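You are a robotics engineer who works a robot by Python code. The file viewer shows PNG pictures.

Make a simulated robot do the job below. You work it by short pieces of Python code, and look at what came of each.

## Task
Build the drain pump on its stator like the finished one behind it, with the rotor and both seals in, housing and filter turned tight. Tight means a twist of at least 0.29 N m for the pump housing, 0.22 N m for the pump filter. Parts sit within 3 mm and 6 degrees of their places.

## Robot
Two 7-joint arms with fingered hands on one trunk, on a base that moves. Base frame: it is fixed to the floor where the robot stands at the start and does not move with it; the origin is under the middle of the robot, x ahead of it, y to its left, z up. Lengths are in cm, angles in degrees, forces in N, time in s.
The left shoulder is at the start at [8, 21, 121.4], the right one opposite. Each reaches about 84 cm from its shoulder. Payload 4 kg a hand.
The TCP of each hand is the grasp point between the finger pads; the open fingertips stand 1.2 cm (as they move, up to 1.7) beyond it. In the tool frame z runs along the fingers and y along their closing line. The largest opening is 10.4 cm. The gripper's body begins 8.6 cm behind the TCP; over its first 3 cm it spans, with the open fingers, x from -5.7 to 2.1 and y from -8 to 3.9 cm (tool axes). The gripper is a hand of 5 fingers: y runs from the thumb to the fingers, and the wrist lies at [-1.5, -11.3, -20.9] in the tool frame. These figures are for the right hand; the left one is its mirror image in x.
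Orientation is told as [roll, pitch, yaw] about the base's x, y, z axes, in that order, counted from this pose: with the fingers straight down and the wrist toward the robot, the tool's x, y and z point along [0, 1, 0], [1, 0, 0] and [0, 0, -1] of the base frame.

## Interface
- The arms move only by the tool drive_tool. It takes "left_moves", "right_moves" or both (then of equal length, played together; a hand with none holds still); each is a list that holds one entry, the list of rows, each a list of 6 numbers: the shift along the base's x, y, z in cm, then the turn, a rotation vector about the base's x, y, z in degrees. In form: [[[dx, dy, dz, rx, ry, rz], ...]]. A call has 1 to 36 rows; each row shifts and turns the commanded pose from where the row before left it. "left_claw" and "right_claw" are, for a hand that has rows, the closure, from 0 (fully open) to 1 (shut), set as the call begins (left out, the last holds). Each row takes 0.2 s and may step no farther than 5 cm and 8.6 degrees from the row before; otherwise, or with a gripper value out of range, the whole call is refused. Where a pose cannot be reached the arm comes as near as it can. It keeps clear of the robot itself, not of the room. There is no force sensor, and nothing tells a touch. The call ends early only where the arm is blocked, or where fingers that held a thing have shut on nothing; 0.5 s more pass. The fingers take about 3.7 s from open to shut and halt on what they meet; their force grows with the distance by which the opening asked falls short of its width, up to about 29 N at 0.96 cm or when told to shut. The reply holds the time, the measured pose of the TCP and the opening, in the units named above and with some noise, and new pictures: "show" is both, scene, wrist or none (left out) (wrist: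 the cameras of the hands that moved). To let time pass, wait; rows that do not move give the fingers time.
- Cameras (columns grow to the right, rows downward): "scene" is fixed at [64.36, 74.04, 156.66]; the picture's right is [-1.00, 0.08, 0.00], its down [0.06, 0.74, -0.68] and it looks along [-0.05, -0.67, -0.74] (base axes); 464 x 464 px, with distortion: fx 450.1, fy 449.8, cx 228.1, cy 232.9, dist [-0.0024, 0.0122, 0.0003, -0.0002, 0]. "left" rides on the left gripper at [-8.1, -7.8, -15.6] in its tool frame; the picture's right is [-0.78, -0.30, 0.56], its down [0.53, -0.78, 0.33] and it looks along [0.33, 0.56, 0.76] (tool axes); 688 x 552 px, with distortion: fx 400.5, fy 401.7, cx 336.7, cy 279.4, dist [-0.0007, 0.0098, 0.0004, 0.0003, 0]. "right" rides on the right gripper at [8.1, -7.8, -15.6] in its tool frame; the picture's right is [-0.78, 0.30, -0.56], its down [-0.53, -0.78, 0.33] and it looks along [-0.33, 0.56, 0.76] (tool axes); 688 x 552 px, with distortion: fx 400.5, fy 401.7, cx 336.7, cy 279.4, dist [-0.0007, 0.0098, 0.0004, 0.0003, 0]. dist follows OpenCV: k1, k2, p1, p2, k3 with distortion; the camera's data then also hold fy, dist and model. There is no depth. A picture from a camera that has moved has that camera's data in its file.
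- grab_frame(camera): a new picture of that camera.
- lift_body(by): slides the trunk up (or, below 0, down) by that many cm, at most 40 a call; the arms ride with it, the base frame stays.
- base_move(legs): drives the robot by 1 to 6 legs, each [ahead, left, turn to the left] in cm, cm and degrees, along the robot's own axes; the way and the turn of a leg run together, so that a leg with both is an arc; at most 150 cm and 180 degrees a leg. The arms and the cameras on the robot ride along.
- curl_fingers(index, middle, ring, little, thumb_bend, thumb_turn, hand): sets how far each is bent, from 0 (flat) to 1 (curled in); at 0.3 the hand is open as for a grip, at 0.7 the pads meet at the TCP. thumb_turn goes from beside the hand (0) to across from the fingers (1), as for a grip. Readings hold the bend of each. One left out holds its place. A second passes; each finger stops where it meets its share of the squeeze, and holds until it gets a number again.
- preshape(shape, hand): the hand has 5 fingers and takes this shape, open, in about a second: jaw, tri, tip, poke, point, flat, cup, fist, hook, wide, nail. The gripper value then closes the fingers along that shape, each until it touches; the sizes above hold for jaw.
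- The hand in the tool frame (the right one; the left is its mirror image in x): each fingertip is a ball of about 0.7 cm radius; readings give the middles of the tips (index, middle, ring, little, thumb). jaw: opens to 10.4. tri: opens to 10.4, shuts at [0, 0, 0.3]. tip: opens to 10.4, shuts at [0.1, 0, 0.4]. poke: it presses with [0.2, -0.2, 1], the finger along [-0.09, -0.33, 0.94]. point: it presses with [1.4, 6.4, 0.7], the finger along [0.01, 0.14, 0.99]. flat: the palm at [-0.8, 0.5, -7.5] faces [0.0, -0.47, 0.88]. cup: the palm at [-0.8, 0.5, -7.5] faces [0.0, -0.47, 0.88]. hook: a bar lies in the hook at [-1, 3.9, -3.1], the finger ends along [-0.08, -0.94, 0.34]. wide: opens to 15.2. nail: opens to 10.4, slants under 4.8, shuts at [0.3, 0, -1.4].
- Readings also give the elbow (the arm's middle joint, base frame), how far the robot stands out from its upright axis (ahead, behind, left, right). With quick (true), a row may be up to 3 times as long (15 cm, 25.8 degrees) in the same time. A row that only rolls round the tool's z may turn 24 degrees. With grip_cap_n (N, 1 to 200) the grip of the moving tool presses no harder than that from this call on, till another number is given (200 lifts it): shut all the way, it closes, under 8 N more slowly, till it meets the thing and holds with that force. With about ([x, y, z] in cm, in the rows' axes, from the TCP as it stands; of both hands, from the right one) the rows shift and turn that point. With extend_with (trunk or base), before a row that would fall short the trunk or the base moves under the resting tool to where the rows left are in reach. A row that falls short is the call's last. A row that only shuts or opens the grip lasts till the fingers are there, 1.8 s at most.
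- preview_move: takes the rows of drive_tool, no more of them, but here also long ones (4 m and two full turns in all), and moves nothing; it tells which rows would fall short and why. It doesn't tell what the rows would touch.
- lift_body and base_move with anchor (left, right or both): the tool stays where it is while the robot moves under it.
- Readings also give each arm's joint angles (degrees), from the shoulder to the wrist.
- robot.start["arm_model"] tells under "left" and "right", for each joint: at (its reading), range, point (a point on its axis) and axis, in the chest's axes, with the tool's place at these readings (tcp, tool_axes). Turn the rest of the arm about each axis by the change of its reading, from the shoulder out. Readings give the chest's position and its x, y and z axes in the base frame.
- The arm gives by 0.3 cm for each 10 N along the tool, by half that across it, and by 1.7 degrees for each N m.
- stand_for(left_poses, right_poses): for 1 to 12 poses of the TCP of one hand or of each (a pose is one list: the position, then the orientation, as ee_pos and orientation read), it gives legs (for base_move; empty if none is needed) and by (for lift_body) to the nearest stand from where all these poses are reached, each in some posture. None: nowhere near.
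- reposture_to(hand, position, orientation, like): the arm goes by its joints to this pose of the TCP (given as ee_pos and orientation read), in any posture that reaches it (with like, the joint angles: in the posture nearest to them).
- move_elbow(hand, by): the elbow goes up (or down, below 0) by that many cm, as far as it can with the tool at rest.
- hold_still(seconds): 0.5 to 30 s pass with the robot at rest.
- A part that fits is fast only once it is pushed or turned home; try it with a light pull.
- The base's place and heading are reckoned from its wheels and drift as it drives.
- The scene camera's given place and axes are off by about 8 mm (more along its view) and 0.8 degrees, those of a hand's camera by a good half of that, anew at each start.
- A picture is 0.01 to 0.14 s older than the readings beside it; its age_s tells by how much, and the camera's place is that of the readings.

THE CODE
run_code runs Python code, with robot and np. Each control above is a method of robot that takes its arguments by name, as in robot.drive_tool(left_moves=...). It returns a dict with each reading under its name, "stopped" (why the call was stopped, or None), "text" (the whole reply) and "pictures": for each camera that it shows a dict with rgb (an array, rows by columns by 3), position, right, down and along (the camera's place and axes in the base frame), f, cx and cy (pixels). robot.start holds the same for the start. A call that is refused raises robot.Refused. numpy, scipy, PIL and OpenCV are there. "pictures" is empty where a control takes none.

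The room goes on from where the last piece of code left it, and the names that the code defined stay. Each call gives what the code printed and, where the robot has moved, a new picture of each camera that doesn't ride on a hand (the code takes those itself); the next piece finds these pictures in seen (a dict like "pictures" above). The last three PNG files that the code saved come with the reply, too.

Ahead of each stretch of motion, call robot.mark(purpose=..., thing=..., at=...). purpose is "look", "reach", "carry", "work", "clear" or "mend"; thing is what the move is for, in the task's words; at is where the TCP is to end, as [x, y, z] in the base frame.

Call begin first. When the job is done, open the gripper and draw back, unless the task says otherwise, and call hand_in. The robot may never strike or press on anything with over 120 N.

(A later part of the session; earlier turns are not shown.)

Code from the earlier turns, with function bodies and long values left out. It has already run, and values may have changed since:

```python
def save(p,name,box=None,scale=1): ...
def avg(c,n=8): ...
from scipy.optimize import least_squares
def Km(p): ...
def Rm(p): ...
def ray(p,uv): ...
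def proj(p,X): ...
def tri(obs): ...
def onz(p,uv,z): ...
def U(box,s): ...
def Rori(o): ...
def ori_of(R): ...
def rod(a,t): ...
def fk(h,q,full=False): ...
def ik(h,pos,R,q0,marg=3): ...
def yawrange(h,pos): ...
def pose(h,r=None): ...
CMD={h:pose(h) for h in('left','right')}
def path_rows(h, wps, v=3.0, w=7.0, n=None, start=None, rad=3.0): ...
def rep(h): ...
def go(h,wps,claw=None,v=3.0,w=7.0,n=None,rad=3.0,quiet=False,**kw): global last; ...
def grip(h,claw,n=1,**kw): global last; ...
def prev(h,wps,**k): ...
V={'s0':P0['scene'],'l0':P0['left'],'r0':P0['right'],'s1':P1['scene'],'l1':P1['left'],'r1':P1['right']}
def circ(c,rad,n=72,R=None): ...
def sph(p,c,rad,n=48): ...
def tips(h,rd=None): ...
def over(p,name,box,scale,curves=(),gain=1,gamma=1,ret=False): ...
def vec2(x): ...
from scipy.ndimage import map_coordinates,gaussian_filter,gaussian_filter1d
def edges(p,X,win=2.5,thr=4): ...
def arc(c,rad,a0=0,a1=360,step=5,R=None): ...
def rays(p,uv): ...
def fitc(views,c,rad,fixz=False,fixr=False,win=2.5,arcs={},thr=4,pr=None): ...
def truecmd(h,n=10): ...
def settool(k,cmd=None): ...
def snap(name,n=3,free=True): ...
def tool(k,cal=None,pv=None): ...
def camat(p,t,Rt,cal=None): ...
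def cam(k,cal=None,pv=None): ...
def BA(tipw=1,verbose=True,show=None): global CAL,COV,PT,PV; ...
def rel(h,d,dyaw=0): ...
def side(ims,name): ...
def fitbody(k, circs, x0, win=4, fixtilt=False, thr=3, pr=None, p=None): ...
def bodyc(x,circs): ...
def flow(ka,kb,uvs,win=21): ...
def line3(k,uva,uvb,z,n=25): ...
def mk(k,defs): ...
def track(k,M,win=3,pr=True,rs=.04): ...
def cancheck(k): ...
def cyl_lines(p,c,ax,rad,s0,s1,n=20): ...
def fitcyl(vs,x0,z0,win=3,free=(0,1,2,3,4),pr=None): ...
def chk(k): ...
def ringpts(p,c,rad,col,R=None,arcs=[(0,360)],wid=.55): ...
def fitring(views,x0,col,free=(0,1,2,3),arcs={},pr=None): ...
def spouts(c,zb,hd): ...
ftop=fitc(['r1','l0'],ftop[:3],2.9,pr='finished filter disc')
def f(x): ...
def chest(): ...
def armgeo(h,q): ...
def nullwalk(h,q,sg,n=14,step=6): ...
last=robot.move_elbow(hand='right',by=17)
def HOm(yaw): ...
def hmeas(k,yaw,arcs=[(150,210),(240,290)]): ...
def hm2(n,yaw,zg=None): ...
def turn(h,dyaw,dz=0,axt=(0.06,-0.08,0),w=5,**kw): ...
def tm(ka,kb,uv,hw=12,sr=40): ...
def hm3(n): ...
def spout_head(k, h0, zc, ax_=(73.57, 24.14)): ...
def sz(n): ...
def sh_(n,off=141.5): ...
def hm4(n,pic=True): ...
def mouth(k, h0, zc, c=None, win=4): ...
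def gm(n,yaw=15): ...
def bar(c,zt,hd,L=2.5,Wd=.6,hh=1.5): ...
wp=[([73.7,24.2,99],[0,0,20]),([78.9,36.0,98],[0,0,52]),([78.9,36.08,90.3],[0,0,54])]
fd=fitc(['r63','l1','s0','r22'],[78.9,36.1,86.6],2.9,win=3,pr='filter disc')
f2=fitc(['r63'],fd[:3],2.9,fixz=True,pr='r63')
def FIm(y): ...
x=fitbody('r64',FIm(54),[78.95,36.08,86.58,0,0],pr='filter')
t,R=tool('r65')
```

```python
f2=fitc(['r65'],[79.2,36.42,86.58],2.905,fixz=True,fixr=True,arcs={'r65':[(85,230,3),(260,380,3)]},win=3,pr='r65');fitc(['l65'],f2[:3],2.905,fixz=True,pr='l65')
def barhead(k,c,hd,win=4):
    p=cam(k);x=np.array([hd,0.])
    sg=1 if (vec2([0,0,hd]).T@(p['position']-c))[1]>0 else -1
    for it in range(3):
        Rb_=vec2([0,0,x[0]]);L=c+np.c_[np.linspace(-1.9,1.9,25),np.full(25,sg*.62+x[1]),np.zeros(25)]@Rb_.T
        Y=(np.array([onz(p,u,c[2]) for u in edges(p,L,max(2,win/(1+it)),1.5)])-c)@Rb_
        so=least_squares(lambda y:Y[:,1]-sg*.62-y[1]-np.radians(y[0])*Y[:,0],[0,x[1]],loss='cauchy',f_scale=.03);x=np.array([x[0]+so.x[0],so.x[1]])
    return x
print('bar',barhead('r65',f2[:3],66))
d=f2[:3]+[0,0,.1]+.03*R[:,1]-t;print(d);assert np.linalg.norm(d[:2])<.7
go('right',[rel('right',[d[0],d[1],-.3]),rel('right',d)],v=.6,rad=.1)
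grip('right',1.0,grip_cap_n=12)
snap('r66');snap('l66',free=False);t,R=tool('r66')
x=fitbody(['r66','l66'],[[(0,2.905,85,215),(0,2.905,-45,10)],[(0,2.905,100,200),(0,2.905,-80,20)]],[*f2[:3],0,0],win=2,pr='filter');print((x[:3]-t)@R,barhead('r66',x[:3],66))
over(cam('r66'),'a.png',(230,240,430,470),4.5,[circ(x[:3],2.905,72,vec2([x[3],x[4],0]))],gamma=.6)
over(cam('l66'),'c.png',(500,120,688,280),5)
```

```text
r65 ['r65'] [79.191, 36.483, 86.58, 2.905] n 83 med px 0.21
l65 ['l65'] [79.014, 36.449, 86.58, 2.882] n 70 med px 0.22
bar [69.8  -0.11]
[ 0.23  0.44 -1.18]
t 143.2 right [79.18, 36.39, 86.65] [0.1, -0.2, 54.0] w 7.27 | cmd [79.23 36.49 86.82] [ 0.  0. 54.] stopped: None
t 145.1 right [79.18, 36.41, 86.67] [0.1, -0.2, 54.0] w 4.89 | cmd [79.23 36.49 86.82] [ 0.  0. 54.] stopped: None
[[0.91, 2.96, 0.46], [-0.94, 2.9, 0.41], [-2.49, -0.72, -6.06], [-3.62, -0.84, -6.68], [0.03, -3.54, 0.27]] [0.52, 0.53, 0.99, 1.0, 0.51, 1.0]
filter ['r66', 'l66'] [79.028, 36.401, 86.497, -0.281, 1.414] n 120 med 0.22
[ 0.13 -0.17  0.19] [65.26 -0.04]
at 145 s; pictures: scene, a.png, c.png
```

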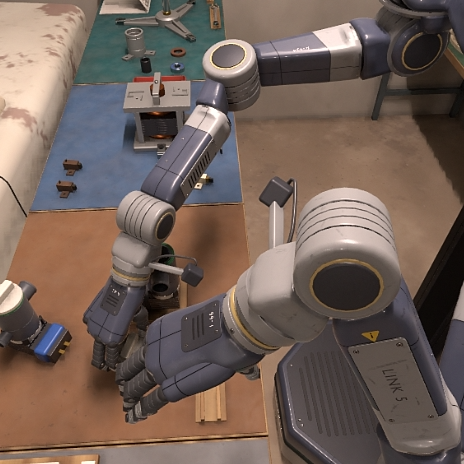

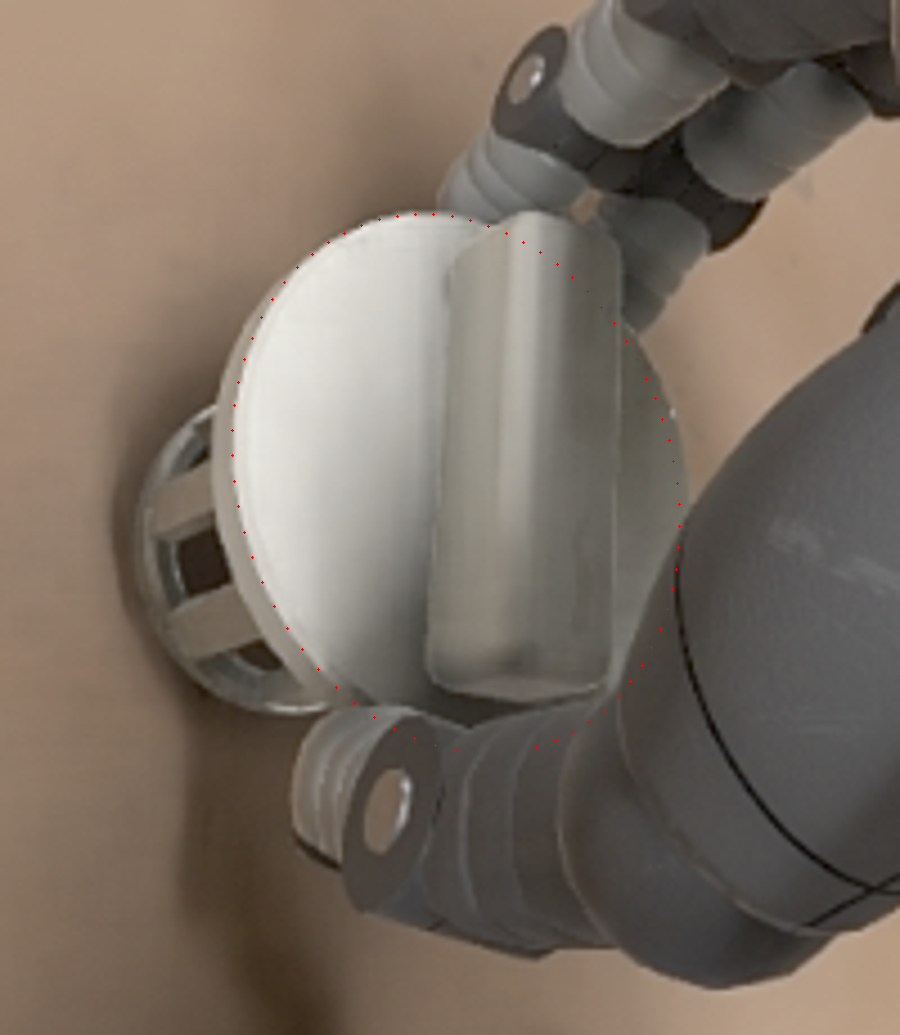

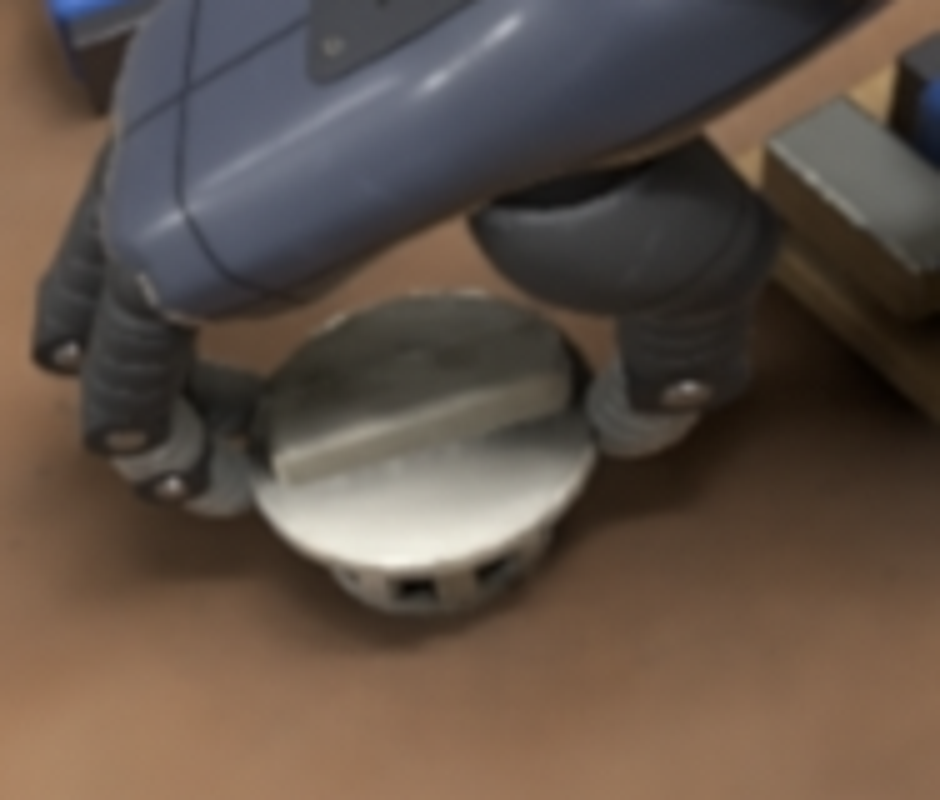

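```python
Lq=U((500,120),5);e=[onz(cam('l66'),Lq(*u),88.05) for u in[(276,463),(560,376)]];bh=np.degrees(np.arctan2(*(e[0]-e[1])[1::-1]));print('bar',bh)
robot.mark(purpose='carry',thing='pump filter',at=[73.6,24.15,97.2])
c=CMD['right'][0]
go('right',[(c+[0,0,5],[0,0,54]),(c+[0,-.5,15.5],[0,0,62]),([75,27,102.9],[0,0,83]),([73.68,24.25,101.8],[0,0,89])],v=2.0,rad=2.5)
print(last['right_fingertips'],last['right_joint angles'])
snap('r67');snap('s67');t,R=tool('r67')
x=fitbody(['r67','s67'],[[(0,2.905,120,250),(0,2.905,-10,45)],[(0,2.905,150,250)]],[*(t+R@[.07,-.12,.15]),0,0],win=2.5,pr='filter');print((x[:3]-t)@R)
over(cam('r67'),'a.png',(180,240,430,470),4.5,[circ(x[:3],2.905,72,vec2([x[3],x[4],0])),circ(x[:3]-vec2([x[3],x[4],0])[:,2]*4.5,1.95,72,vec2([x[3],x[4],0])),np.array([PT[n] for n in['b2','sb_nr','st_nr','post_nr']])],gamma=.6)
over(cam('s67'),'b.png',(115,205,195,285),11,[circ(x[:3],2.905,24,vec2([x[3],x[4],0])),circ(x[:3]-vec2([x[3],x[4],0])[:,2]*4.5,1.95,24)],gamma=.7)
```

```text
bar 70.873270161177
t 148.7 right [73.54, 24.25, 101.69] [0.1, -0.3, 88.8] w 4.88 | cmd [ 73.68  24.25 101.8 ] [ 0.  0. 89.] stopped: None
[[0.91, 2.96, 0.46], [-0.94, 2.9, 0.41], [-2.45, -0.51, -6.5], [-3.72, -0.72, -6.97], [0.03, -3.54, 0.27]] [20.1, 87.4, -83.6, 69.5, 110.1, -66.7, -43.8]
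filter ['r67', 's67'] [73.469, 24.059, 101.634, -0.013, -1.156] n 94 med 0.11
[ 0.14 -0.22  0.09]
at 149 s; pictures: scene, a.png, b.png
```

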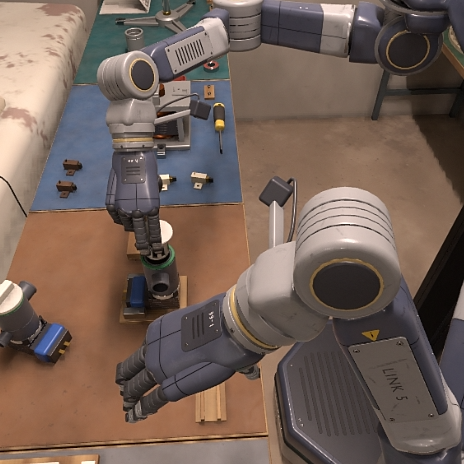

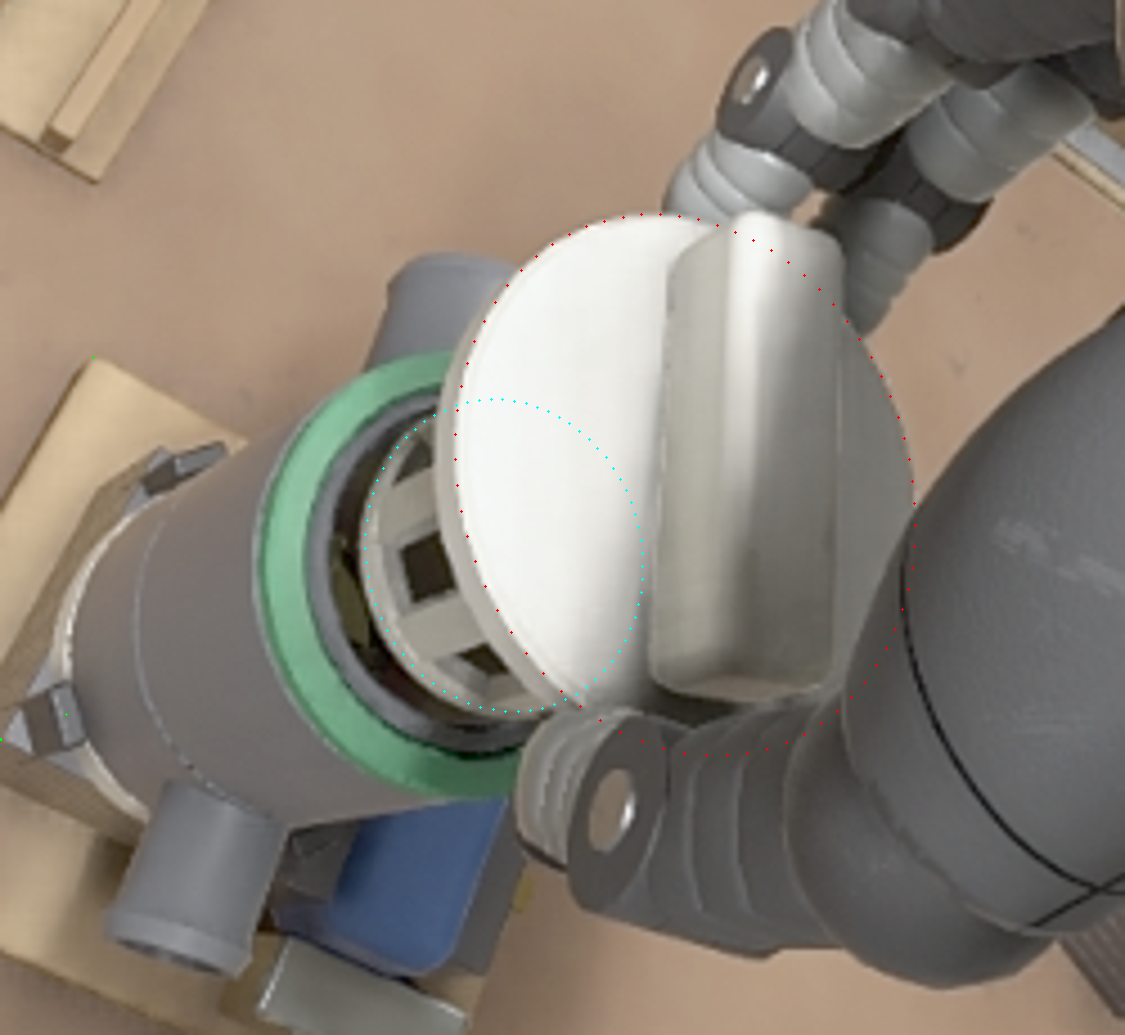

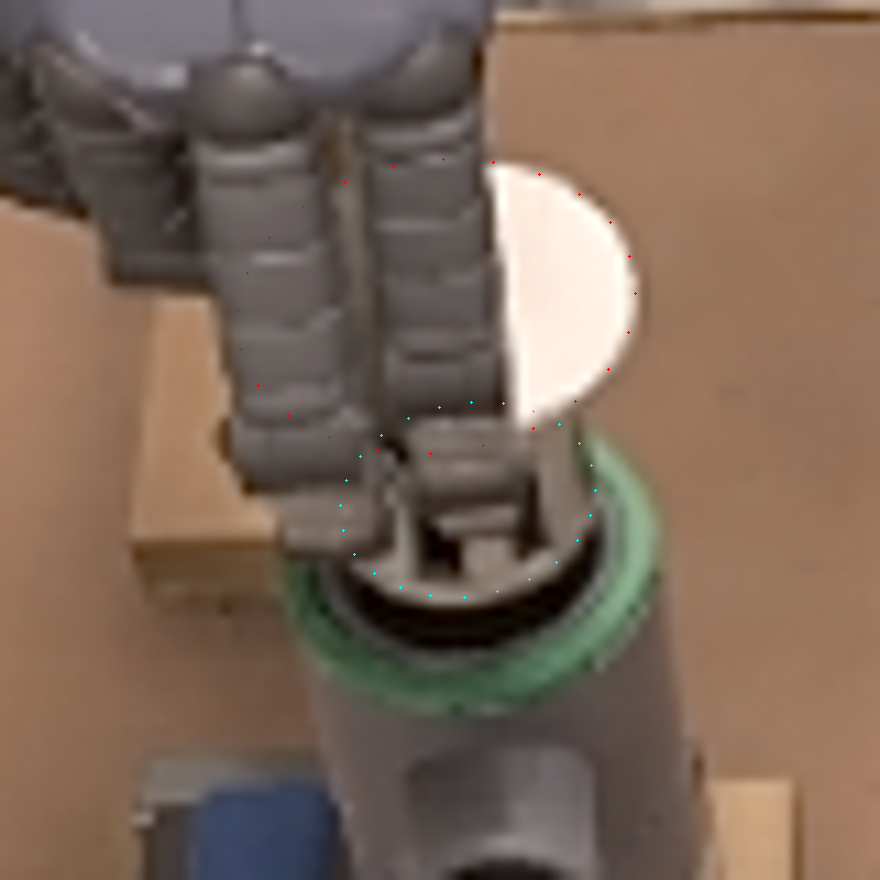

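```python
fb=fitc(['r67','s67'],[73.52,24.08,96.95],1.98,arcs={'r67':[(150,295,3)],'s67':[(45,175,3)]},win=1.8,pr='foot')
fb2=fitc(['r67','s67'],[73.52,24.08,96.95],2.0,fixr=True,arcs={'r67':[(150,295,3)],'s67':[(45,175,3)]},win=1.8,pr='foot')
g=fitring(['r67','s67'],[73.6,24.1,95.72,2.64],'green',(0,1,2),arcs={'r67':[(150,300)],'s67':[(20,190)]},pr='green')
hs=fitc(['r67','s58'],[73.6,24.14,95.5],2.89,fixr=True,arcs={'r67':[(150,300,3)],'s58':[(170,370,3)]},win=1.5,pr='shoulder')
lp=fitc(['r67','s58'],[73.6,24.14,95.95],2.06,fixr=True,arcs={'r67':[(160,290,3)]},win=1.5,pr='lip')
print(tool('r67')[0]);print('bar',barhead('r67',x[:3],105))
```

```text
foot ['r67', 's67'] [73.58, 24.063, 97.038, 2.011] n 93 med px 0.12
foot ['r67', 's67'] [73.577, 24.059, 97.021, 2.0] n 93 med px 0.12
green ['r67', 's67'] [73.682, 24.115, 95.903, 2.64, 0.0, 0.0] 74 0.16 [array([0.66, 0.74]), array([0.61, 1.01])]
shoulder ['r67', 's58'] [73.7, 24.112, 95.499, 2.89] n 73 med px 0.19
lip ['r67', 's58'] [73.613, 24.12, 96.028, 2.06] n 115 med px 0.20
[ 73.61  24.27 101.72]
bar [103.59   0.05]
at 149 s; pictures: none, as the robot has not moved
```

```python
c,R=CMD['right'];Rn=vec2([0,1.2,0])@R
go('right',[(c+[.17,.06,-.6],Rn),(c+[.17,.06,-2.0],Rn)],v=.4,rad=.05)
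FT=np.array([.14,-.22,.09])
def fm(n,pic=True):
    k='r%d'%n;sk='s%d'%n;snap(k,free=False);snap(sk);t,R=tool(k);y=ori_of(R)[2]
    x=fitbody(k,[(0,2.905,y+31,y+161),(0,2.905,y-99,y-44)],[*(t+R@FT),0,0],win=2,fixtilt=True)
    print(k,V[k]['ts'][:,2],'yaw %.2f lag %.2f'%(y,y-ori_of(CMD['right'][1])[2]),'lag z %.2f'%(t[2]-CMD['right'][0][2]),'disc',x[:3],(x[:3]-t)@R,'bar in hand',tm('r67',k,U((180,240),4.5)(690,660),12,12),np.array(last['right_fingertips'])[[0,1,4]].tolist())
    if pic:side([over(cam(k),None,(180,240,430,470),3.2,[],gamma=.7,ret=True),over(cam(sk),None,(115,220,195,300),8,[],gamma=.7,ret=True)],'a.png')
fm(68)
```

```text
t 150.6 right [73.77, 24.23, 99.73] [1.1, -0.2, 88.9] w 4.88 | cmd [73.85 24.31 99.8 ] [ 1.2   0.02 89.  ] stopped: None
r68 [99.73 99.59] yaw 88.83 lag -0.17 lag z -0.14 disc [73.66 24.12 99.51] [ 0.12 -0.17  0.15] bar in hand (array([ 0.49, -0.07]), 0.9750904440879822) [[0.91, 2.96, 0.46], [-0.94, 2.9, 0.41], [0.03, -3.54, 0.27]]
at 151 s; pictures: scene, a.png
```

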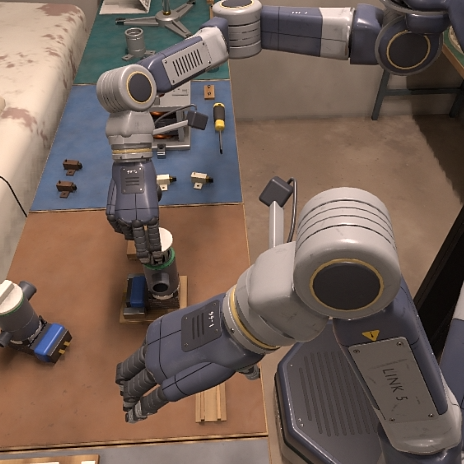

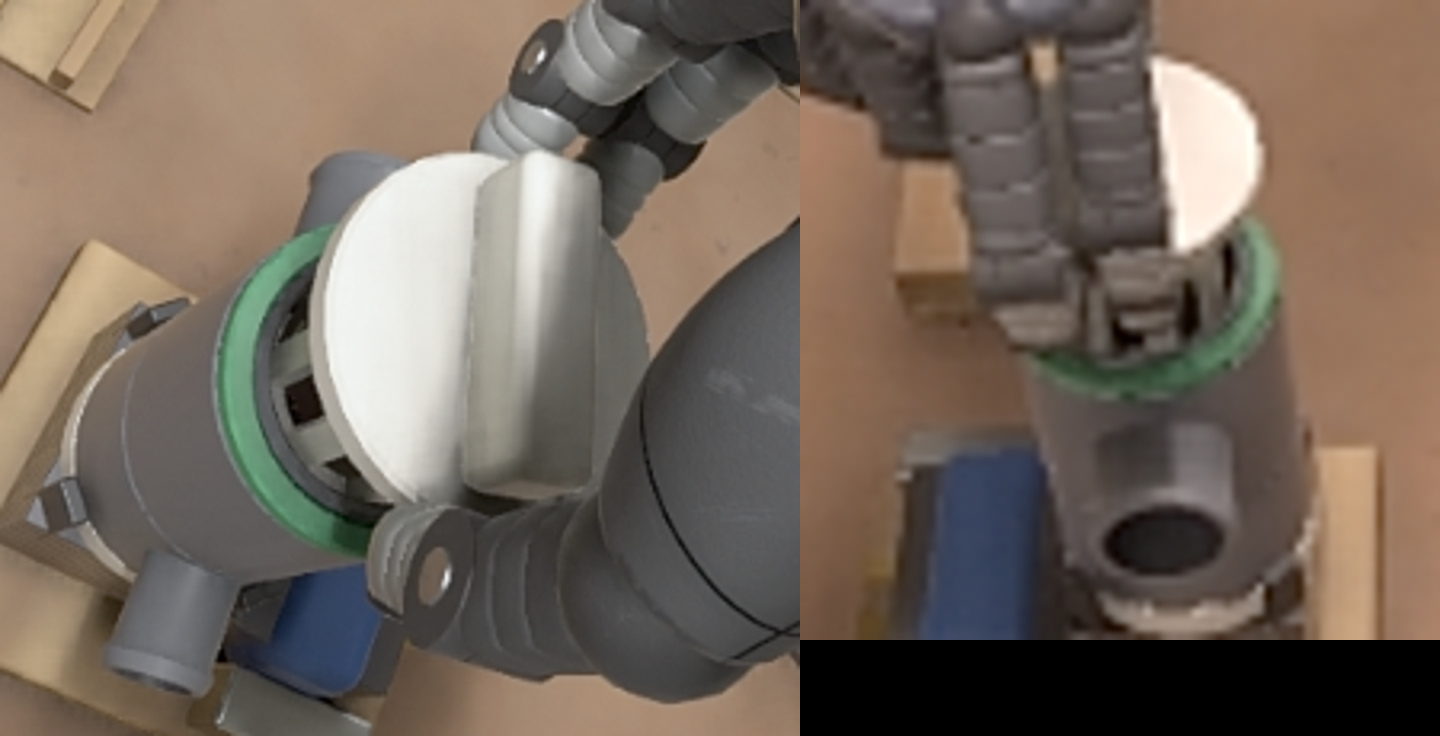

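```python
go('right',[rel('right',[0,0,-2.35])],v=.55);fm(69)
def fs(n,y):
    sk='s%d'%n;b=fitc([sk],[73.63,24.12,96.9],2.93,fixr=True,fixz=True,arcs={sk:[(y+60,y+155,3)]},win=2.5);z=96.9-(b[1]-24.12)*1.2;print(sk,'scene disc x %.2f z %.2f'%(b[0],z));return z
fs(69,89)
```

```text
t 151.9 right [73.77, 24.32, 97.45] [1.1, -0.3, 88.8] w 4.88 | cmd [73.85 24.31 97.45] [ 1.2   0.02 89.  ] stopped: None
r69 [97.45 97.53] yaw 88.79 lag -0.21 lag z 0.04 disc [73.62 24.22 97.39] [ 0.13 -0.16  0.1 ] bar in hand (array([ 0.74, -0.53]), 0.9619060754776001) [[0.9, 3.15, 0.38], [-0.96, 3.03, 0.4], [0.03, -3.54, 0.27]]
s69 scene disc x 73.75 z 97.52
at 152 s; pictures: scene, a.png
```

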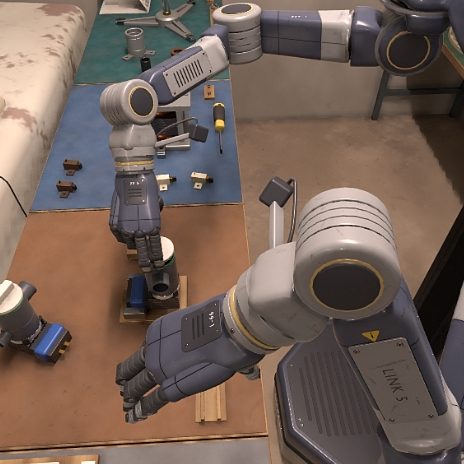

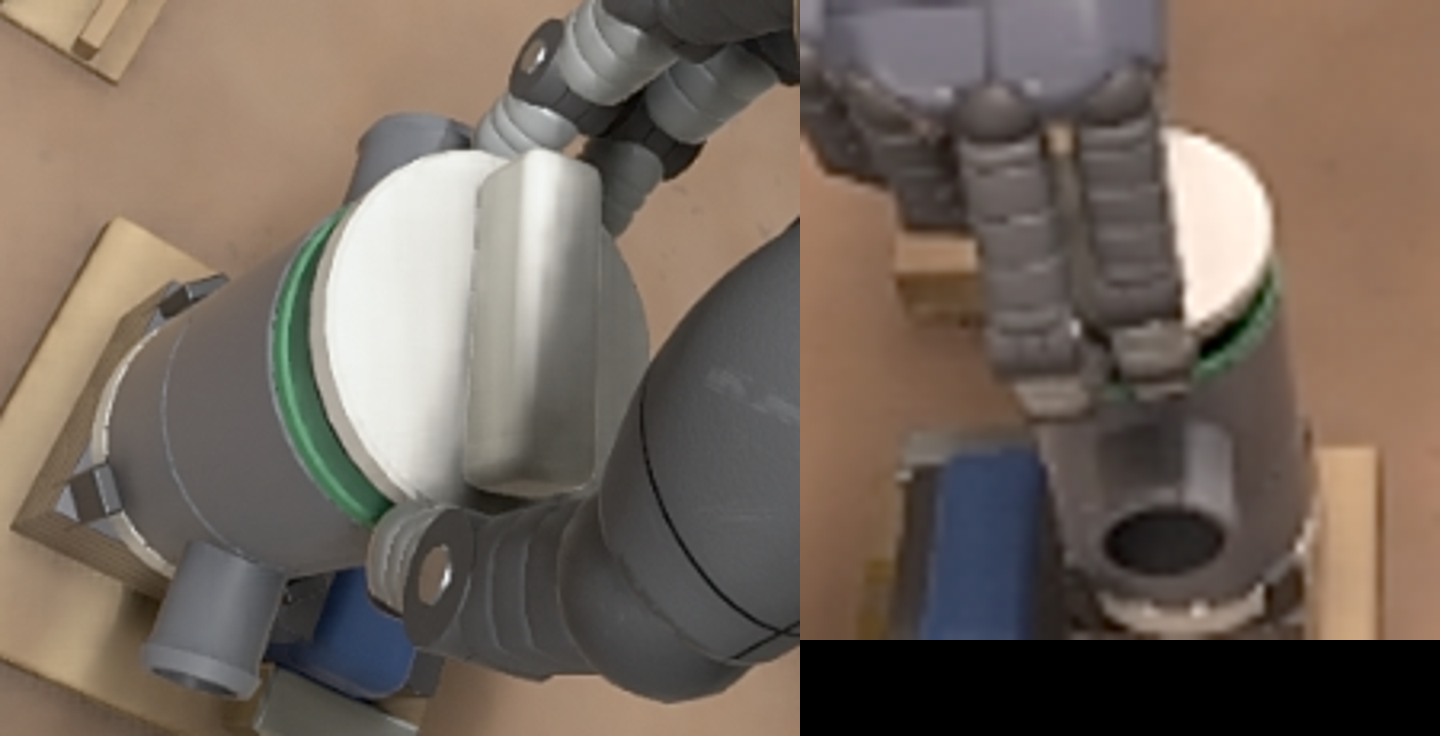

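```python
robot.mark(purpose='work',thing='pump filter',at=[73.6,24.15,96.7])
turn('right',-90,-.2,axt=(.12,-.15,0),w=7.5);fm(70);fs(70,-1)
b=fitc(['s70'],[73.63,24.12,97.1],2.93,fixr=True,fixz=True,arcs={'s70':[(200,340,3)]},win=2.5,pr='far edge')
```

```text
t 155.0 right [73.79, 23.97, 97.35] [1.2, -0.2, -1.1] w 4.84 | cmd [73.88 24.04 97.25] [ 1.2   0.02 -1.  ] stopped: None
r70 [97.35 97.32] yaw -1.10 lag -0.10 lag z 0.09 disc [73.62 24.01 97.27] [ 0.06 -0.23  0.07] bar in hand (array([10.15, -4.18]), 0.820593535900116) [[0.92, 2.98, 0.4], [-0.93, 2.93, 0.33], [-0.03, -3.57, 0.3]]
s70 scene disc x 73.71 z 96.98
far edge ['s70'] [73.594, 23.837, 97.1, 2.93] n 45 med px 0.39
at 155 s; pictures: scene, a.png
```

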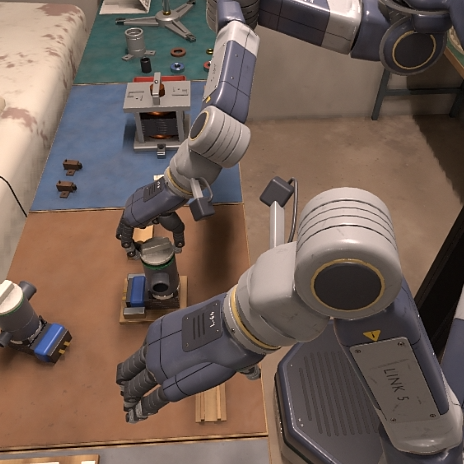

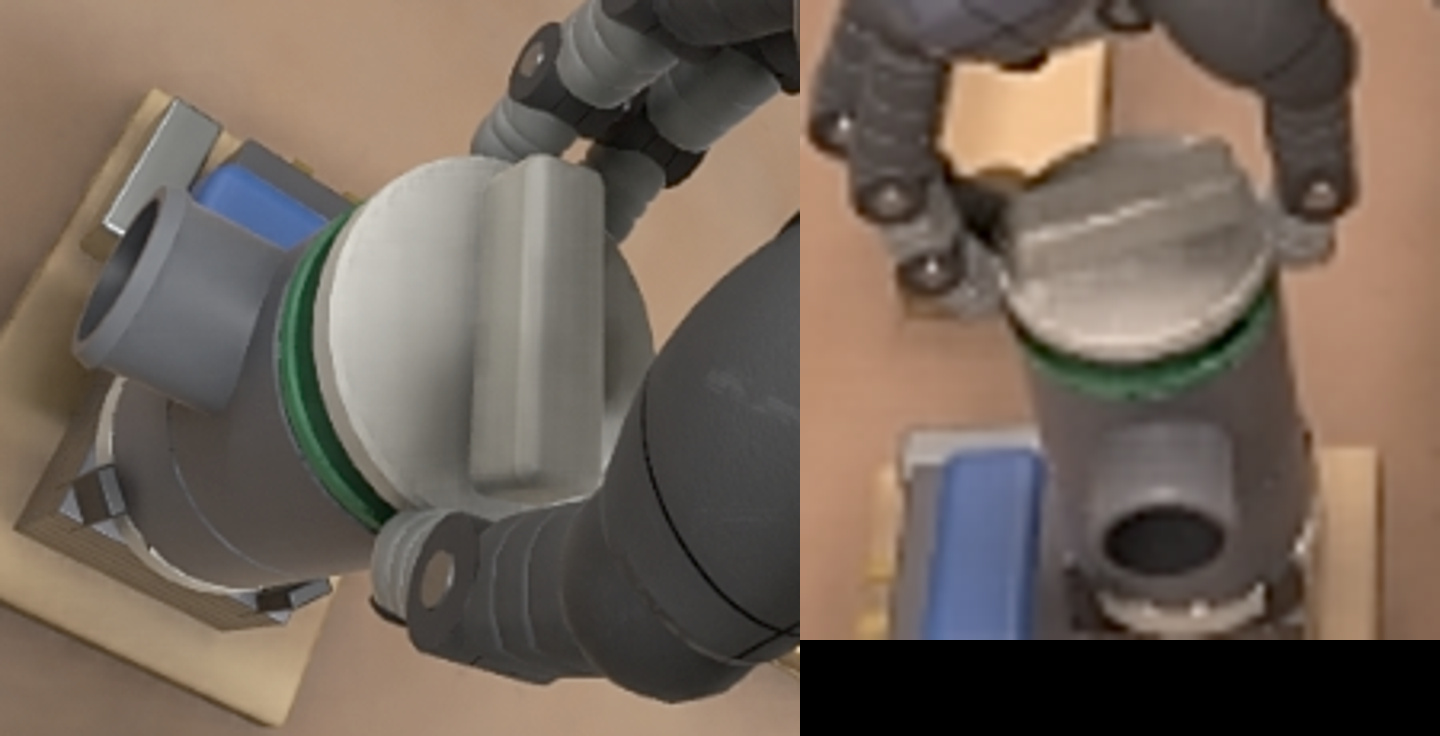

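```python
def gap(k,x0,show=False):
    t,R=tool(k);y=ori_of(R)[2];p=cam(k)
    x=fitbody(k,[(0,2.905,y+31,y+161),(0,2.905,y-99,y-44)],[*x0,0,0],win=2,fixtilt=True)
    return prof(k,x[:3],y+100,y+155)
def prof(k,c,a0,a1):
    p=cam(k);zs=np.arange(.4,-2.8,-.02);A=np.radians(np.arange(a0,a1,1.));out=[]
    for z in zs:
        uv=proj(p,c+np.c_[2.9*np.cos(A),2.9*np.sin(A),0*A+z]);out.append([map_coordinates(p['rgb'][...,ch].astype(float),[uv[:,1],uv[:,0]],order=1).mean() for ch in range(3)])
    out=np.array(out);gr=(out[:,1]-out[:,0]);i=np.nonzero(gr>gr.max()*.35)[0];lum=out.sum(1);g=abs(np.gradient(gaussian_filter1d(lum,2)))
    pk=[(zs[j].round(2),g[j].round(0)) for j in range(1,len(g)-1) if g[j]>g[j-1] and g[j]>g[j+1] and g[j]>2.5]
    print(k,'green from %.2f to %.2f'%(zs[i[0]],zs[i[-1]]),[(float(a),float(b)) for a,b in pk])
for k in['r69','r70']:
    t,R=tool(k);gap(k,t+R@FT)
for k,a0,a1 in[('r15',170,225),('r1',165,225),('r22',130,180)]:
    c=fitc([k],ftop[:3],2.905,fixr=True,fixz=True,win=2,arcs={k:[(a0-20,a1+60,3)]});prof(k,c[:3],a0,a1)
```

```text
r69 green from -0.76 to -1.84 [(0.3, 3.0), (-0.0, 32.0), (-0.52, 37.0), (-0.72, 4.0), (-1.28, 15.0), (-1.54, 13.0), (-1.86, 12.0), (-2.04, 11.0)]
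r70 green from -0.68 to -1.74 [(0.28, 3.0), (-0.0, 23.0), (-0.52, 31.0), (-1.18, 15.0), (-1.42, 8.0), (-1.78, 7.0), (-1.96, 6.0)]
r15 green from -0.52 to -0.94 [(0.34, 7.0), (-0.0, 34.0), (-0.52, 32.0), (-0.86, 7.0), (-0.96, 22.0), (-1.08, 16.0)]
r1 green from -0.40 to -1.04 [(-0.0, 18.0), (-0.56, 20.0), (-0.88, 5.0), (-1.1, 6.0)]
r22 green from -0.52 to -0.94 [(0.32, 9.0), (-0.0, 20.0), (-0.16, 4.0), (-0.28, 3.0), (-0.54, 20.0), (-0.86, 7.0), (-0.98, 26.0), (-1.08, 16.0)]
at 155 s; pictures: none, as the robot has not moved
```

```python
c,R=CMD['right']
go('right',[([73.62,23.93,97.17],vec2([0,0,-50])@R),([73.42,24.0,97.1],vec2([0,0,-98])@R)],w=7.8,rad=.01);fm(71)
t,R=tool('r71');gap('r71',t+R@FT);print(last['right_joint angles'])
```

```text
t 158.1 right [73.44, 24.0, 97.35] [1.5, -0.5, -99.0] w 4.86 | cmd [73.42 24.   97.1 ] [  1.2    0.02 -99.  ] stopped: None
r71 [97.35 97.21] yaw -99.01 lag -0.02 lag z 0.18 disc [73.59 24.19 96.89] [ 0.09 -0.26  0.39] bar in hand (array([8.07, 0.87]), 0.9088934659957886) [[0.92, 2.98, 0.4], [-0.93, 2.93, 0.33], [-0.05, -3.54, 0.34]]
r71 green from -0.16 to -1.30 [(-0.0, 36.0), (-0.7, 8.0), (-0.98, 3.0)]
[-20.9, 91.0, -104.1, 35.3, 84.0, -115.6, 151.9]
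at 158 s; pictures: scene, a.png
```

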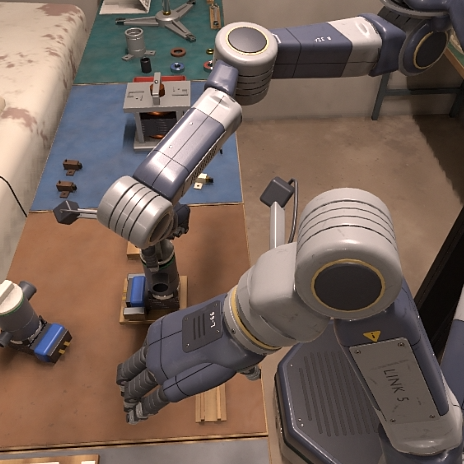

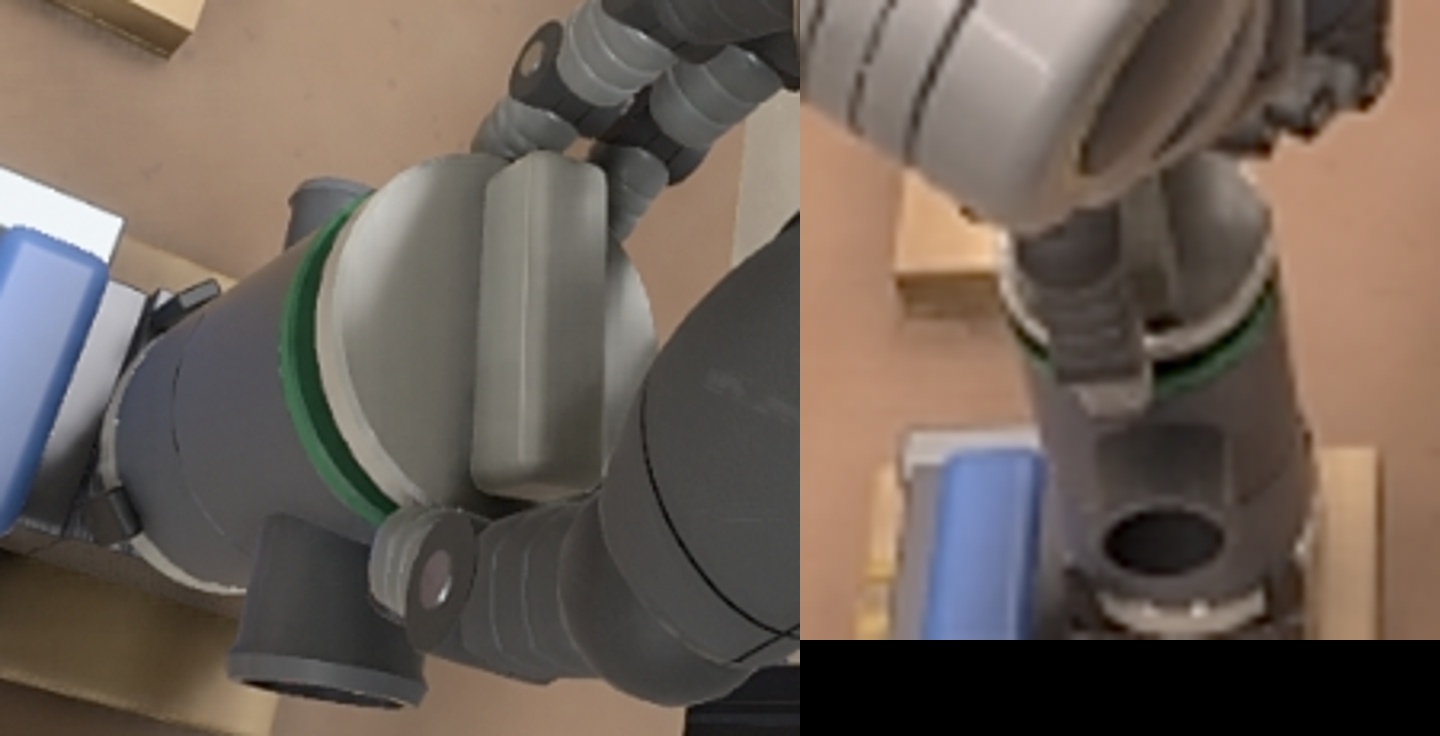

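```python
def sprof(k,a0,a1):
    p=cam(k);zs=np.arange(98.2,95,-.02);A=np.radians(np.arange(a0,a1,1.));out=[]
    for z in zs:
        uv=proj(p,np.array([73.66,24.12,0])+np.c_[2.9*np.cos(A),2.9*np.sin(A),0*A+z]);out.append([map_coordinates(p['rgb'][...,ch].astype(float),[uv[:,1],uv[:,0]],order=3).mean() for ch in range(3)])
    lum=np.array(out).sum(1);g=np.gradient(gaussian_filter1d(lum,2))
    print(k,[(float(zs[j].round(2)),float(g[j].round(0))) for j in range(1,len(g)-1) if abs(g[j])>abs(g[j-1]) and abs(g[j])>abs(g[j+1]) and abs(g[j])>2.5])
for k in['s69','s70','s71']:sprof(k,125,150)
side([over(cam(k),None,(135,232,182,277),10,[],gamma=.7,ret=True) for k in['s69','s70','s71']],'a.png')
```

```text
s69 [(97.56, -23.0), (97.02, -13.0), (96.32, 9.0)]
s70 [(97.82, 9.0), (97.42, -9.0), (96.88, -13.0), (96.32, 8.0)]
s71 [(97.6, 6.0), (96.82, -14.0), (96.3, 7.0)]
at 158 s; pictures: a.png
```

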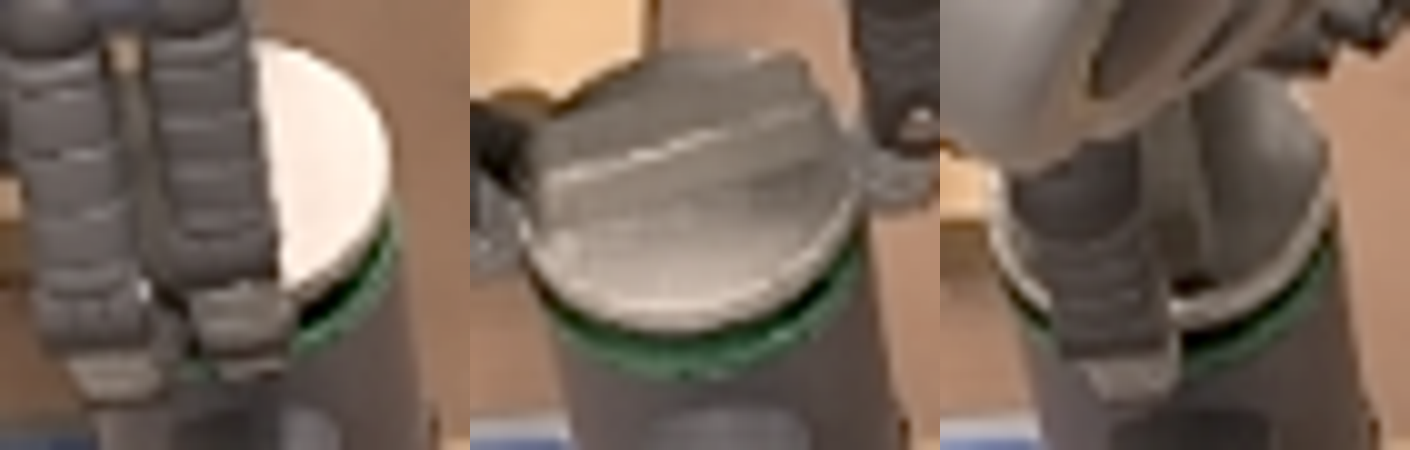

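```python
go('right',[rel('right',[0,0,.5])],n=2);fm(72);sprof('s72',125,150)
```

```text
t 158.8 right [73.5, 23.95, 97.47] [1.5, -0.3, -99.2] w 4.86 | cmd [73.42 24.   97.6 ] [  1.2    0.02 -99.  ] stopped: None
r72 [97.47 97.22] yaw -99.12 lag -0.12 lag z -0.26 disc [73.56 24.1  97.24] [ 0.06 -0.18  0.11] bar in hand (array([6.56, 1.02]), 0.8832529783248901) [[0.92, 2.98, 0.4], [-0.93, 2.93, 0.33], [-0.05, -3.54, 0.34]]
s72 [(97.64, 7.0), (96.82, -14.0), (96.28, 7.0)]
at 159 s; pictures: scene, a.png
```

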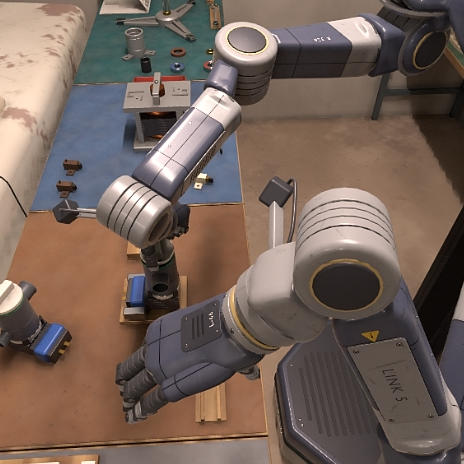

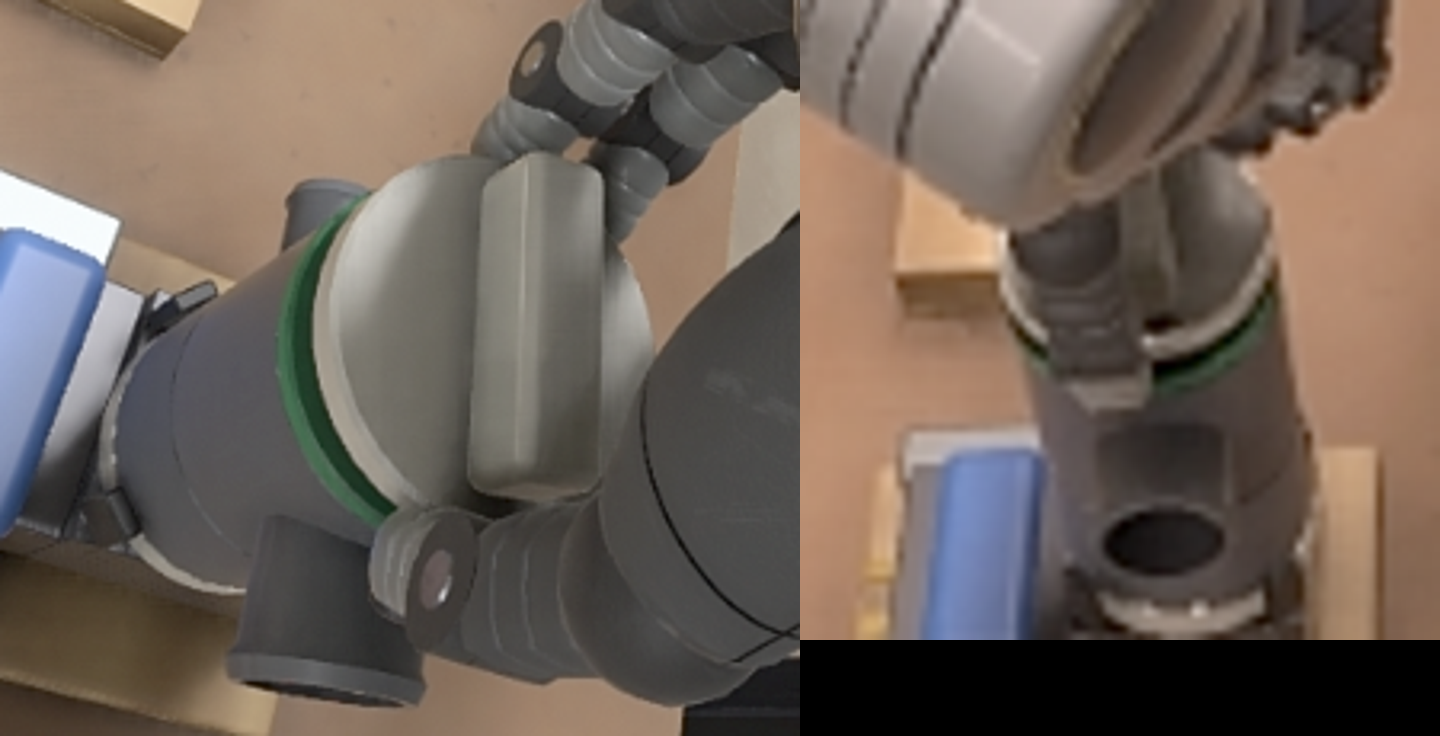

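```python
go('right',[([73.54,24.08,97.4],[0,0,-98])],claw=0.27,n=2,quiet=True)
def swing(h,dyaw,w=14):
    global last
    n=int(np.ceil(abs(dyaw)/w+1.2));wt=np.minimum(1,np.minimum(np.arange(n)+.8,n-np.arange(n)-.2)/1.9);wt=wt/wt.sum()*dyaw
    last=robot.drive_tool(**{h+'_moves':[[[0,0,0,0,0,float(a)] for a in wt]]});CMD[h]=(CMD[h][0],vec2([0,0,dyaw])@CMD[h][1]);rep(h)
    if last['stopped']:print(last['text'])
try: swing('right',238)
except robot.Refused as e: print('refused',e)
snap('r73');snap('s73');t,R=tool('r73');y=ori_of(R)[2];sprof('s73',125,150)
x=fitbody('r73',[(0,2.905,y+31,y+161),(0,2.905,y-120,y-20)],[73.6,24.12,97.25,0,0],win=3,fixtilt=True,pr='disc');print((x[:3]-t)@R,last['right_joint angles'])
side([over(cam('r73'),None,(180,240,430,470),3.2,[circ(x[:3],2.905)],gamma=.7,ret=True),over(cam('s73'),None,(115,220,195,300),8,[],gamma=.7,ret=True)],'a.png')
```

```text
t 164.0 right [73.59, 24.18, 97.35] [0.3, -0.3, 140.1] w 7.64 | cmd [73.54 24.08 97.4 ] [  0.   0. 140.] stopped: None
s73 [(98.1, 3.0), (97.52, -12.0), (96.8, -12.0), (96.3, 6.0), (95.54, 4.0)]
disc r73 [73.615, 24.254, 97.269, 0.0, 0.0] n 60 med 0.11
[-0.15  0.07  0.06] [-1.8, 85.3, -84.7, 31.2, 118.8, -99.5, -104.6]
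at 164 s; pictures: scene, a.png
```

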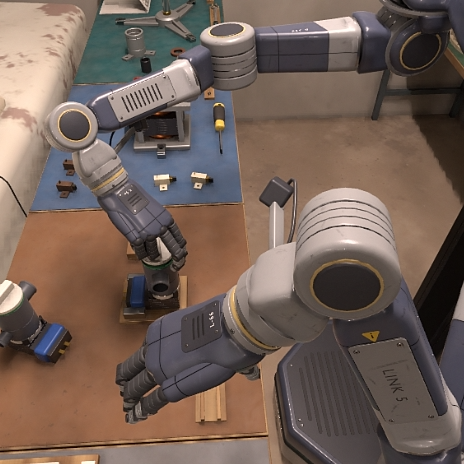

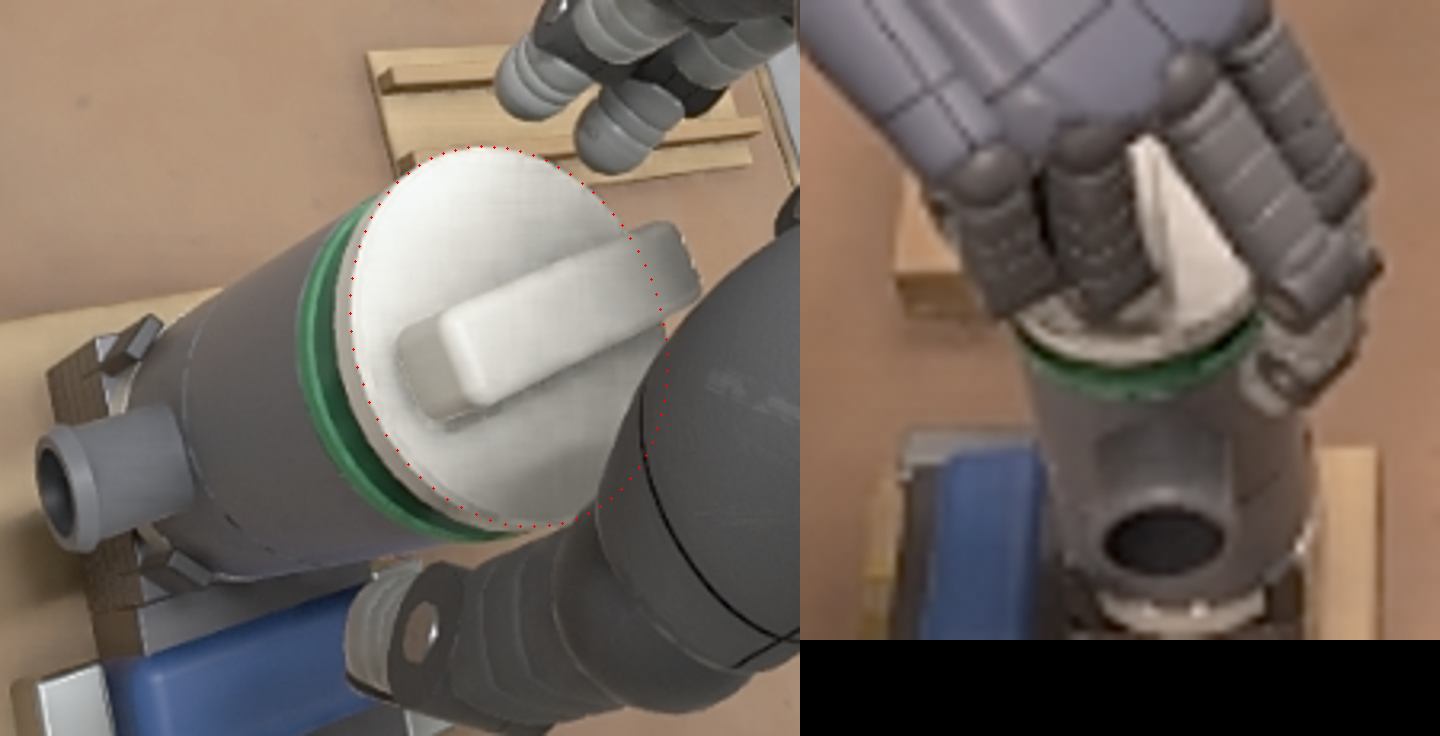

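```python
print('bar',barhead('r73',x[:3],98))
go('right',[([73.52,24.26,97.45],[0,0,140])],claw=0.38,n=1,quiet=True)
grip('right',1.0,grip_cap_n=12)
go('right',[([73.65,24.2,97.3],[0,0,60]),([73.68,24.08,97.22],[0,0,0]),([73.5,24.0,97.08],[0,0,-98])],w=8.2,rad=.01)
FT=np.array([.05,-.12,.15]);fm(74);sprof('s74',125,150);print(last['right_joint angles'])
```

```text
bar [98.57  0.06]
t 166.2 right [73.48, 24.2, 97.38] [0.4, -0.2, 140.0] w 5.04 | cmd [73.52 24.26 97.45] [  0.   0. 140.] stopped: None
[[0.95, 3.15, 0.41], [-0.84, 3.16, 0.41], [-2.51, -0.68, -6.05], [-3.63, -0.69, -6.66], [0.11, -3.42, 0.28]] [0.51, 0.51, 0.98, 1.0, 0.51, 1.0]
t 172.8 right [73.55, 23.86, 97.02] [0.2, -0.3, -98.5] w 4.94 | cmd [73.5  24.   97.08] [  0.   0. -98.] stopped: None
r74 [97.02 96.99] yaw -98.46 lag -0.46 lag z -0.08 disc [73.58 23.99 96.92] [-0.   -0.09  0.09] bar in hand (array([-12.34, -13.04]), 0.7962120771408081) [[0.89, 3.04, 0.4], [-0.78, 2.99, 0.47], [0.03, -3.55, 0.28]]
s74 [(97.08, 8.0), (96.6, -13.0), (96.16, 5.0)]
[-21.5, 92.4, -109.5, 34.5, 89.6, -113.9, 150.3]
at 173 s; pictures: scene, a.png
```

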